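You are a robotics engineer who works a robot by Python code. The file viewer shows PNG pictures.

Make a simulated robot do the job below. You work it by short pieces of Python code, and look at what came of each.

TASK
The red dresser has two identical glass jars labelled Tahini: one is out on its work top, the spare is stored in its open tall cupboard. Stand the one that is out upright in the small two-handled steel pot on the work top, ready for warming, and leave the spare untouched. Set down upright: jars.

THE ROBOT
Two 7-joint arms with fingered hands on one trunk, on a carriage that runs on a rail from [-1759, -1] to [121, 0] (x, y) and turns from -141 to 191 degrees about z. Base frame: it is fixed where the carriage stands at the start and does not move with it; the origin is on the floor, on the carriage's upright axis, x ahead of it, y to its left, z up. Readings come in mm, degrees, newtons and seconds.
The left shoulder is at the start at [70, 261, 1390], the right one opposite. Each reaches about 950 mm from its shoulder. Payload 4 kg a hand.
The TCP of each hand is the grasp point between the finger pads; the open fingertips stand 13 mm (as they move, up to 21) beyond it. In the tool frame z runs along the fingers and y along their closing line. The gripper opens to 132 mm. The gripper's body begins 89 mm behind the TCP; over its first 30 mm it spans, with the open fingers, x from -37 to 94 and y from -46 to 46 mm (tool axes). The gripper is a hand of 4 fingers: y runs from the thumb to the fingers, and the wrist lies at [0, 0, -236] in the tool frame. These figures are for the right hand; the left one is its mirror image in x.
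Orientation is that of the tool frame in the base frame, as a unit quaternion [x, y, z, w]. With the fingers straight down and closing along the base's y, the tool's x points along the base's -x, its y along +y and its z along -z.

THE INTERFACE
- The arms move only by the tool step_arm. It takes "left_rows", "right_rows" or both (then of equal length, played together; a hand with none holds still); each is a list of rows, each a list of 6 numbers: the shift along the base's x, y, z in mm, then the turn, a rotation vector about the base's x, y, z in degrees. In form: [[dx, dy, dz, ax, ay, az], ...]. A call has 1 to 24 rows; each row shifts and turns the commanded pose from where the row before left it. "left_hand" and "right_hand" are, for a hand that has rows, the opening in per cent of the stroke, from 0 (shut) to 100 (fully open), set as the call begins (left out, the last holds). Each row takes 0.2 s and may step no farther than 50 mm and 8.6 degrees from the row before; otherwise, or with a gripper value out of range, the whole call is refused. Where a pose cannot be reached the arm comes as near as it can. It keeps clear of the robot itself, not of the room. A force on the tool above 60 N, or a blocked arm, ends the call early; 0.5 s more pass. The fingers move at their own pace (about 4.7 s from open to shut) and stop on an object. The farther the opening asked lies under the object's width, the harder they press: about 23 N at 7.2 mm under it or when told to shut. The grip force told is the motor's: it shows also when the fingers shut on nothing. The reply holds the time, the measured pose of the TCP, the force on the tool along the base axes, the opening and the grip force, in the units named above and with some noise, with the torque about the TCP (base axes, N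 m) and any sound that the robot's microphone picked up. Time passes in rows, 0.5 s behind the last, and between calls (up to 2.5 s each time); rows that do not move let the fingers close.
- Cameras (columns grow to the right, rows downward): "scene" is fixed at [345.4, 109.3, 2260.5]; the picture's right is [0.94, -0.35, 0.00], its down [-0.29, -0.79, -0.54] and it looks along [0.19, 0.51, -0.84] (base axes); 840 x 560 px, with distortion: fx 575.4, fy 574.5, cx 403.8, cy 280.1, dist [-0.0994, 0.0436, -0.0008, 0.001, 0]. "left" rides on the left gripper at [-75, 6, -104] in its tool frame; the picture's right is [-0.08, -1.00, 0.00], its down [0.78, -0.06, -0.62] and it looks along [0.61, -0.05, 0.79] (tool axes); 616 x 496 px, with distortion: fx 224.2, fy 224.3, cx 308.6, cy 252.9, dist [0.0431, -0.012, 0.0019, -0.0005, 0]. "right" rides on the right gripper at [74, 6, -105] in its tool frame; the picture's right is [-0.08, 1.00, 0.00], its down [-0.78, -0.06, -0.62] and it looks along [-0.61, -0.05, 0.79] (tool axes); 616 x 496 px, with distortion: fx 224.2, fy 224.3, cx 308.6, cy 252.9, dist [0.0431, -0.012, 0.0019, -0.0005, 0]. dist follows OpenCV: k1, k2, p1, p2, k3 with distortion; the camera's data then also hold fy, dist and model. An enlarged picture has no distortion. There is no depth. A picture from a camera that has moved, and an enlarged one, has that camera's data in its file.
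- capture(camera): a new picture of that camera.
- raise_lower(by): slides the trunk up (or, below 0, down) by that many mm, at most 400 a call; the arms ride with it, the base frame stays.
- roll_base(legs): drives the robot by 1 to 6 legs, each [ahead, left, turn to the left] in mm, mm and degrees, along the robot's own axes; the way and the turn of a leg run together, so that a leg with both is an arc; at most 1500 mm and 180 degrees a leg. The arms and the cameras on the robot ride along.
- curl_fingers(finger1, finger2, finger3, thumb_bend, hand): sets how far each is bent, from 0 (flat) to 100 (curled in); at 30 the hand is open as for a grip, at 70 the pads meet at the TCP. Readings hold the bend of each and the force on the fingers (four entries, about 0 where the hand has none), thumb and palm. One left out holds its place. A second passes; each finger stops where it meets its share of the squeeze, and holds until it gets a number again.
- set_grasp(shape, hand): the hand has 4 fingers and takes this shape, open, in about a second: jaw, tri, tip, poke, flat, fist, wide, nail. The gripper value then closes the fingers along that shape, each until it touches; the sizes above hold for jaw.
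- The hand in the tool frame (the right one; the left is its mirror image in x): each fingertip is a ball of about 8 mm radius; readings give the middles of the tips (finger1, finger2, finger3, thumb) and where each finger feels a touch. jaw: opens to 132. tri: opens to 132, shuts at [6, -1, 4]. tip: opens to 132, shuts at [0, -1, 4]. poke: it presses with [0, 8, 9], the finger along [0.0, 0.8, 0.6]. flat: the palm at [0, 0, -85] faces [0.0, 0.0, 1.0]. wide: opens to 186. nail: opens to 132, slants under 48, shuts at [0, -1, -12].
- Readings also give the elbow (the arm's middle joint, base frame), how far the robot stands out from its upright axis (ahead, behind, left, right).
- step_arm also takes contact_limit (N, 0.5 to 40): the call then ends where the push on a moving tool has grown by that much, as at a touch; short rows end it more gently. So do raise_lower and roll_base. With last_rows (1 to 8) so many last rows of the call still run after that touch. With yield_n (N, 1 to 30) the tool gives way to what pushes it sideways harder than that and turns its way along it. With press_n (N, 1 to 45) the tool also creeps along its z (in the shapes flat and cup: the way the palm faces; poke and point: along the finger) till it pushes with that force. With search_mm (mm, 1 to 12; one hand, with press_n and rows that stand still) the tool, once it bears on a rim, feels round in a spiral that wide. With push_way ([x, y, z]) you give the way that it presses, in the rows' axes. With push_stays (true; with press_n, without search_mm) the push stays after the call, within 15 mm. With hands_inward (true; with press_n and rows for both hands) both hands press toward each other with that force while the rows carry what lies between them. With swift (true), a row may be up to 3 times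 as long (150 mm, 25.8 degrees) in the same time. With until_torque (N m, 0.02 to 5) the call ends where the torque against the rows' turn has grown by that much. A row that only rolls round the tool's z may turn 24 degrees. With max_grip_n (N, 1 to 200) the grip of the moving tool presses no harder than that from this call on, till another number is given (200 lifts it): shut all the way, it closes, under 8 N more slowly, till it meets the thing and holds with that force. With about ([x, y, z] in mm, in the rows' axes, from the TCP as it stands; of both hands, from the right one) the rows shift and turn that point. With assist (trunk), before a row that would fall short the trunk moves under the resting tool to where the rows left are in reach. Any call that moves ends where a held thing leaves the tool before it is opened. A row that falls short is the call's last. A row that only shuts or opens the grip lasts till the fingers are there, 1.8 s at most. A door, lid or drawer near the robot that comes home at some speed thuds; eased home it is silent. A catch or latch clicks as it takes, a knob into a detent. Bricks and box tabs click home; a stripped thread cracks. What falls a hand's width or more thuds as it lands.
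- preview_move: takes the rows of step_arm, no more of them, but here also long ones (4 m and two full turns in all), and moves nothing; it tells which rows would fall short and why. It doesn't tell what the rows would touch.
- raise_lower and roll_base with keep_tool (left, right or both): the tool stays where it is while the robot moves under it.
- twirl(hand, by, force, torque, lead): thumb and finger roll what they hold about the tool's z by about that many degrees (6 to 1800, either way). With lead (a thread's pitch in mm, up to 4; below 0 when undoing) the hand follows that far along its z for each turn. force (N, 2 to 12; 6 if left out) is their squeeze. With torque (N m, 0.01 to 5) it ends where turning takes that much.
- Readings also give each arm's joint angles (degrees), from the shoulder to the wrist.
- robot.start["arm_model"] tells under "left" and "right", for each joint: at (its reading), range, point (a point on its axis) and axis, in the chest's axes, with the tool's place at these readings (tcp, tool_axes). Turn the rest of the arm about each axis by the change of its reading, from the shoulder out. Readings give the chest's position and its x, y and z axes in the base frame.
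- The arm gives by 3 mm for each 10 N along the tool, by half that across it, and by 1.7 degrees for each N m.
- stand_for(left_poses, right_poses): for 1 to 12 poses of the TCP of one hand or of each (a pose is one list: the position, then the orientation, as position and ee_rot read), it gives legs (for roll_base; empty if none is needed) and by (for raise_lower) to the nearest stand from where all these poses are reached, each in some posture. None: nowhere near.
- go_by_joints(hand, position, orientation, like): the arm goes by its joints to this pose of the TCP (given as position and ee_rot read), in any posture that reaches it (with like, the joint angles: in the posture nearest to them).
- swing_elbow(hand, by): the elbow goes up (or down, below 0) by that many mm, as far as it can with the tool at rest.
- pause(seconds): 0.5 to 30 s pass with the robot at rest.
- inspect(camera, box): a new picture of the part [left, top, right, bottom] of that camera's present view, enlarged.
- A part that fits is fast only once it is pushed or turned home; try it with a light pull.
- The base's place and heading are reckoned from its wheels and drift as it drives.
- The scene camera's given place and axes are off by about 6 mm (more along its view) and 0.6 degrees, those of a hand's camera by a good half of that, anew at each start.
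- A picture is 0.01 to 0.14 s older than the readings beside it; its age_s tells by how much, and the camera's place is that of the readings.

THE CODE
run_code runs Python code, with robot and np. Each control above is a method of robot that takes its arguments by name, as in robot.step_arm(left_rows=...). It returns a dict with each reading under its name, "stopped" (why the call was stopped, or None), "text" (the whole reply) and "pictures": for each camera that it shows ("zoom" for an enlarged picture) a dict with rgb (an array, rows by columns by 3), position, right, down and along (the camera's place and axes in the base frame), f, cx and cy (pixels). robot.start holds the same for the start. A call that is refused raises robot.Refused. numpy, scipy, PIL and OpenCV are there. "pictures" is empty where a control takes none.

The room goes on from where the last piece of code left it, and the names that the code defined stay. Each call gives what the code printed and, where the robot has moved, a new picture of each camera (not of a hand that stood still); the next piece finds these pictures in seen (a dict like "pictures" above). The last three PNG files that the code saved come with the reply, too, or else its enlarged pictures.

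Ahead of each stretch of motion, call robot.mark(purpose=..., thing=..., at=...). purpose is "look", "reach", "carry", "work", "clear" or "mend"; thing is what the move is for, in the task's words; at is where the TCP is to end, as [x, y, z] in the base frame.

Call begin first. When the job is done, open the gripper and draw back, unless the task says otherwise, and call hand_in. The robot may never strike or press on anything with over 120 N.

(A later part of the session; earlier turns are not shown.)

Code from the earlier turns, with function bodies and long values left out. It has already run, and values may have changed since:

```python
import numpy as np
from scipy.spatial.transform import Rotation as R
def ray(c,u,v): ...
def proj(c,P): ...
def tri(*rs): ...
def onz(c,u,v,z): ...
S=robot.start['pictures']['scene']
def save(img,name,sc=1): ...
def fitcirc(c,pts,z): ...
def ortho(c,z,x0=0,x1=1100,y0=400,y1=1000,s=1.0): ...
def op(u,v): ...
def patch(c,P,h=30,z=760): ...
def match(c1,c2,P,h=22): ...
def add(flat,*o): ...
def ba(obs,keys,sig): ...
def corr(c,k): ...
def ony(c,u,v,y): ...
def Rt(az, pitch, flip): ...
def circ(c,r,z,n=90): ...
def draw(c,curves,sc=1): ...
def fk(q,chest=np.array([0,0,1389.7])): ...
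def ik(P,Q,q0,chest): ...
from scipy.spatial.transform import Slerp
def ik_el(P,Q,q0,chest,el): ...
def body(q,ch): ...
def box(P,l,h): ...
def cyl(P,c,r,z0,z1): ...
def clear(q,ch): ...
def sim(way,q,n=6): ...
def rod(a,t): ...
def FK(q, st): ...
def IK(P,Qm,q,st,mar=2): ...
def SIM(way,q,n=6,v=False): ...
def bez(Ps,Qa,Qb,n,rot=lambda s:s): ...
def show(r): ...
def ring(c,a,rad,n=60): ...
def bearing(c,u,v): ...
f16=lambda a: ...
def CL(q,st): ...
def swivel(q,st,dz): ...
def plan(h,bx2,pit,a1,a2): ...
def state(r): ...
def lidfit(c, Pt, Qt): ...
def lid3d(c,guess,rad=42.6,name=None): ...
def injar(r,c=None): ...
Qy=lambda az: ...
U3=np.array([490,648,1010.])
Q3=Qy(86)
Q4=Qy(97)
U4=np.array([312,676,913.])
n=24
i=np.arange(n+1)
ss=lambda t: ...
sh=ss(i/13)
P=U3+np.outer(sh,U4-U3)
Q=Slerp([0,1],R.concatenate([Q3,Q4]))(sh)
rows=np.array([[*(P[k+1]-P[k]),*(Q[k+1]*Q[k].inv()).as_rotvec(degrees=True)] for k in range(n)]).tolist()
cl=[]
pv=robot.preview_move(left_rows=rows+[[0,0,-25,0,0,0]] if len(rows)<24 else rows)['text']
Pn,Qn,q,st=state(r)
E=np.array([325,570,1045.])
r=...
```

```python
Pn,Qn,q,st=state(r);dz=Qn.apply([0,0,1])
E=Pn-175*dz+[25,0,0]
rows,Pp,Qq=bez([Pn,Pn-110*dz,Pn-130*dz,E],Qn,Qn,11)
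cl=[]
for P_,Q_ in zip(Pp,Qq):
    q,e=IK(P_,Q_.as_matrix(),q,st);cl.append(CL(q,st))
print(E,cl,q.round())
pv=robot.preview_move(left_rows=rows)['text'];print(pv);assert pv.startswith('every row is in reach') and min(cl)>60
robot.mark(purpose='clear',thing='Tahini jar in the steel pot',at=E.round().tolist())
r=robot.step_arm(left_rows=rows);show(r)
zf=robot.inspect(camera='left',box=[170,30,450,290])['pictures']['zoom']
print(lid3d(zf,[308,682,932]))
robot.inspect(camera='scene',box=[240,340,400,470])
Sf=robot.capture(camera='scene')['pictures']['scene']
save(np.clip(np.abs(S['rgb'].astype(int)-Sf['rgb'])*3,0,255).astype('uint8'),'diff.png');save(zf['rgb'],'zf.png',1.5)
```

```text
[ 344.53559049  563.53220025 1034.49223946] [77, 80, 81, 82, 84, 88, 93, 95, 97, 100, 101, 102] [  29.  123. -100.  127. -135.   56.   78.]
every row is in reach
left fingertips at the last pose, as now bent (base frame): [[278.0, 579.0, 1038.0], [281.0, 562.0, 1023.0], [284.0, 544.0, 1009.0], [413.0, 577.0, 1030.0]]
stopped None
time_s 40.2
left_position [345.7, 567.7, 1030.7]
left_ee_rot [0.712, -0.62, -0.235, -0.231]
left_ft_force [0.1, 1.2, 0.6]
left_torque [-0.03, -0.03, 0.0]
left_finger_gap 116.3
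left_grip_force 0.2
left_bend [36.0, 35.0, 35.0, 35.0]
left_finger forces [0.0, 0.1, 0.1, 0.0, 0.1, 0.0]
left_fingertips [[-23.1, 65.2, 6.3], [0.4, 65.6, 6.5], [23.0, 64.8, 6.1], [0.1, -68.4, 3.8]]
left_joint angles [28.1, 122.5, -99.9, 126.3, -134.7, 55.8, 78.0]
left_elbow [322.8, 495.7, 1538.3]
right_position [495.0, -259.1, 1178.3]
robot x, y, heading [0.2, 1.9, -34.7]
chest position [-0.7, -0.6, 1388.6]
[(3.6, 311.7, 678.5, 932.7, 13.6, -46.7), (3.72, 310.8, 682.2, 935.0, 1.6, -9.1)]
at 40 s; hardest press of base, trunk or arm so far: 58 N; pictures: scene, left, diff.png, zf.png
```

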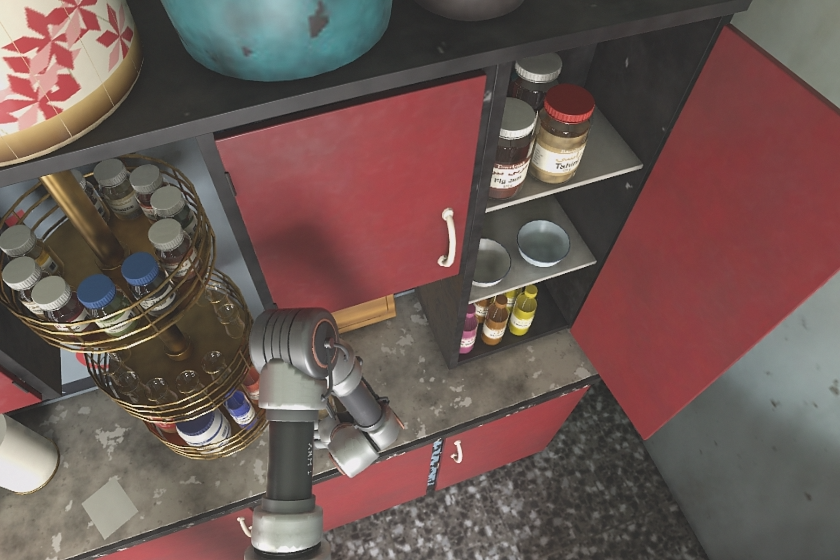

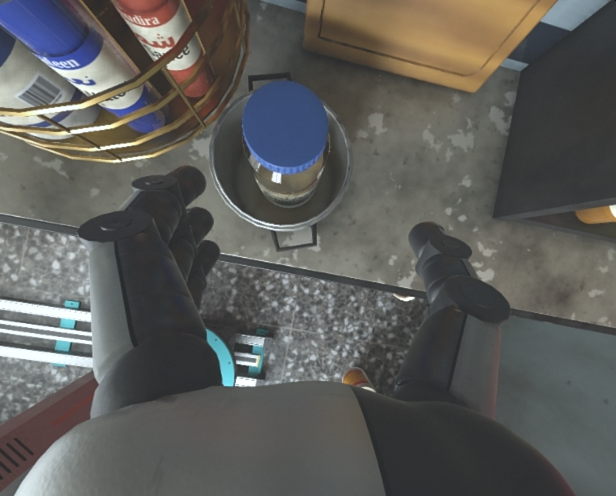

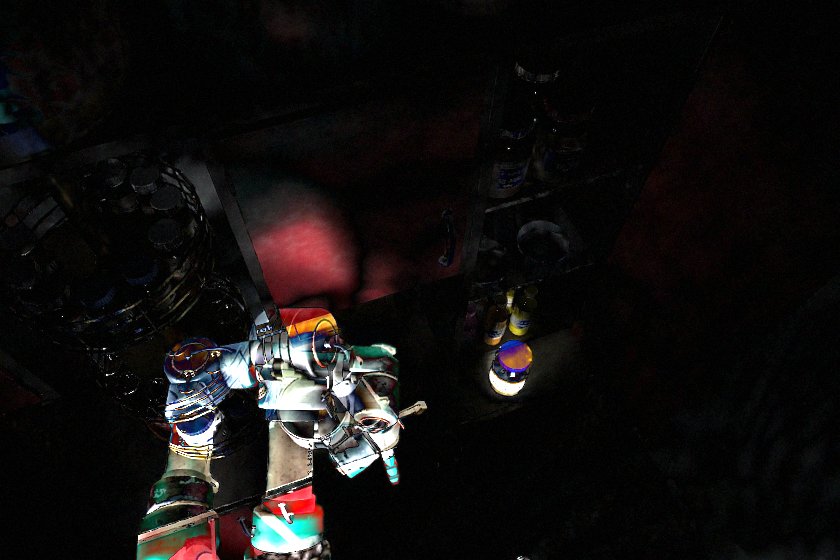

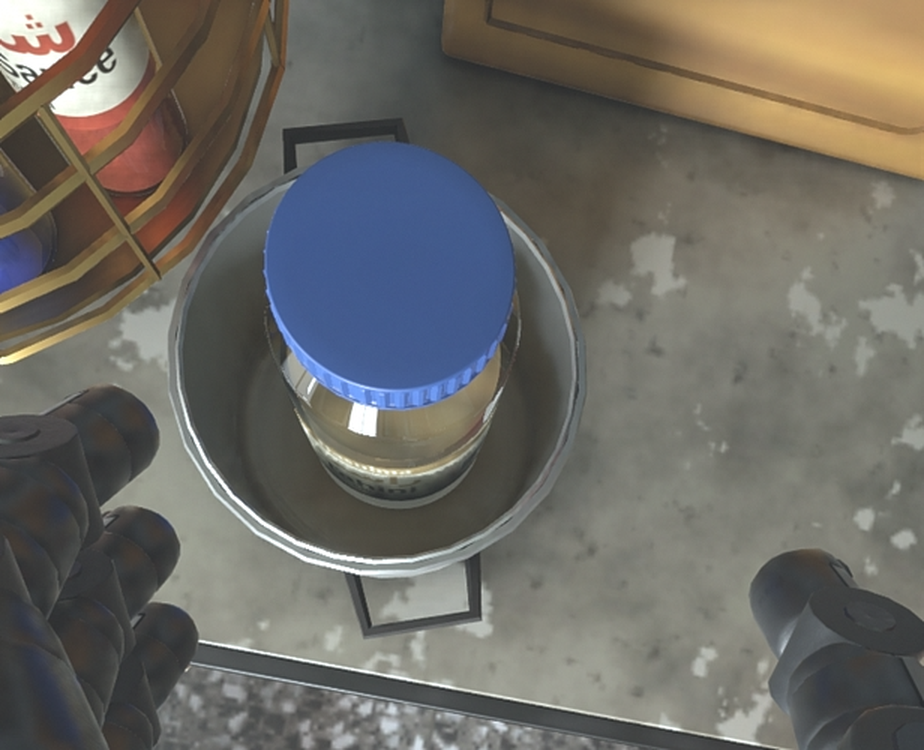

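```python
f15=lambda a:[(u/1.5,v/1.5) for u,v in a]
print('lid',fitcirc(zf,f15([(266,260),(285,200),(330,157),(390,141),(450,160),(495,205),(514,270),(500,330),(455,375),(390,391),(325,372),(280,322)]),933))
print('base',fitcirc(zf,f15([(322,465),(340,489),(368,504),(400,509),(432,503),(460,484),(477,457)]),765))
print('rim',fitcirc(zf,f15([(168,360),(185,275),(232,208),(530,228),(575,300),(587,380),(560,475),(490,550),(390,578),(290,556),(205,480)]),860))
```

```text
lid (array([310.3, 687.1,  42.5]), np.float64(0.8))
base (array([310.3, 690.1,  51.5]), np.float64(0.6))
rim (array([305.9, 682.4,  94.6]), np.float64(0.9))
at 40 s; hardest press of base, trunk or arm so far: 58 N; pictures: none, as the robot has not moved
```

Request:
hand_in()

```text
Handed in.
```

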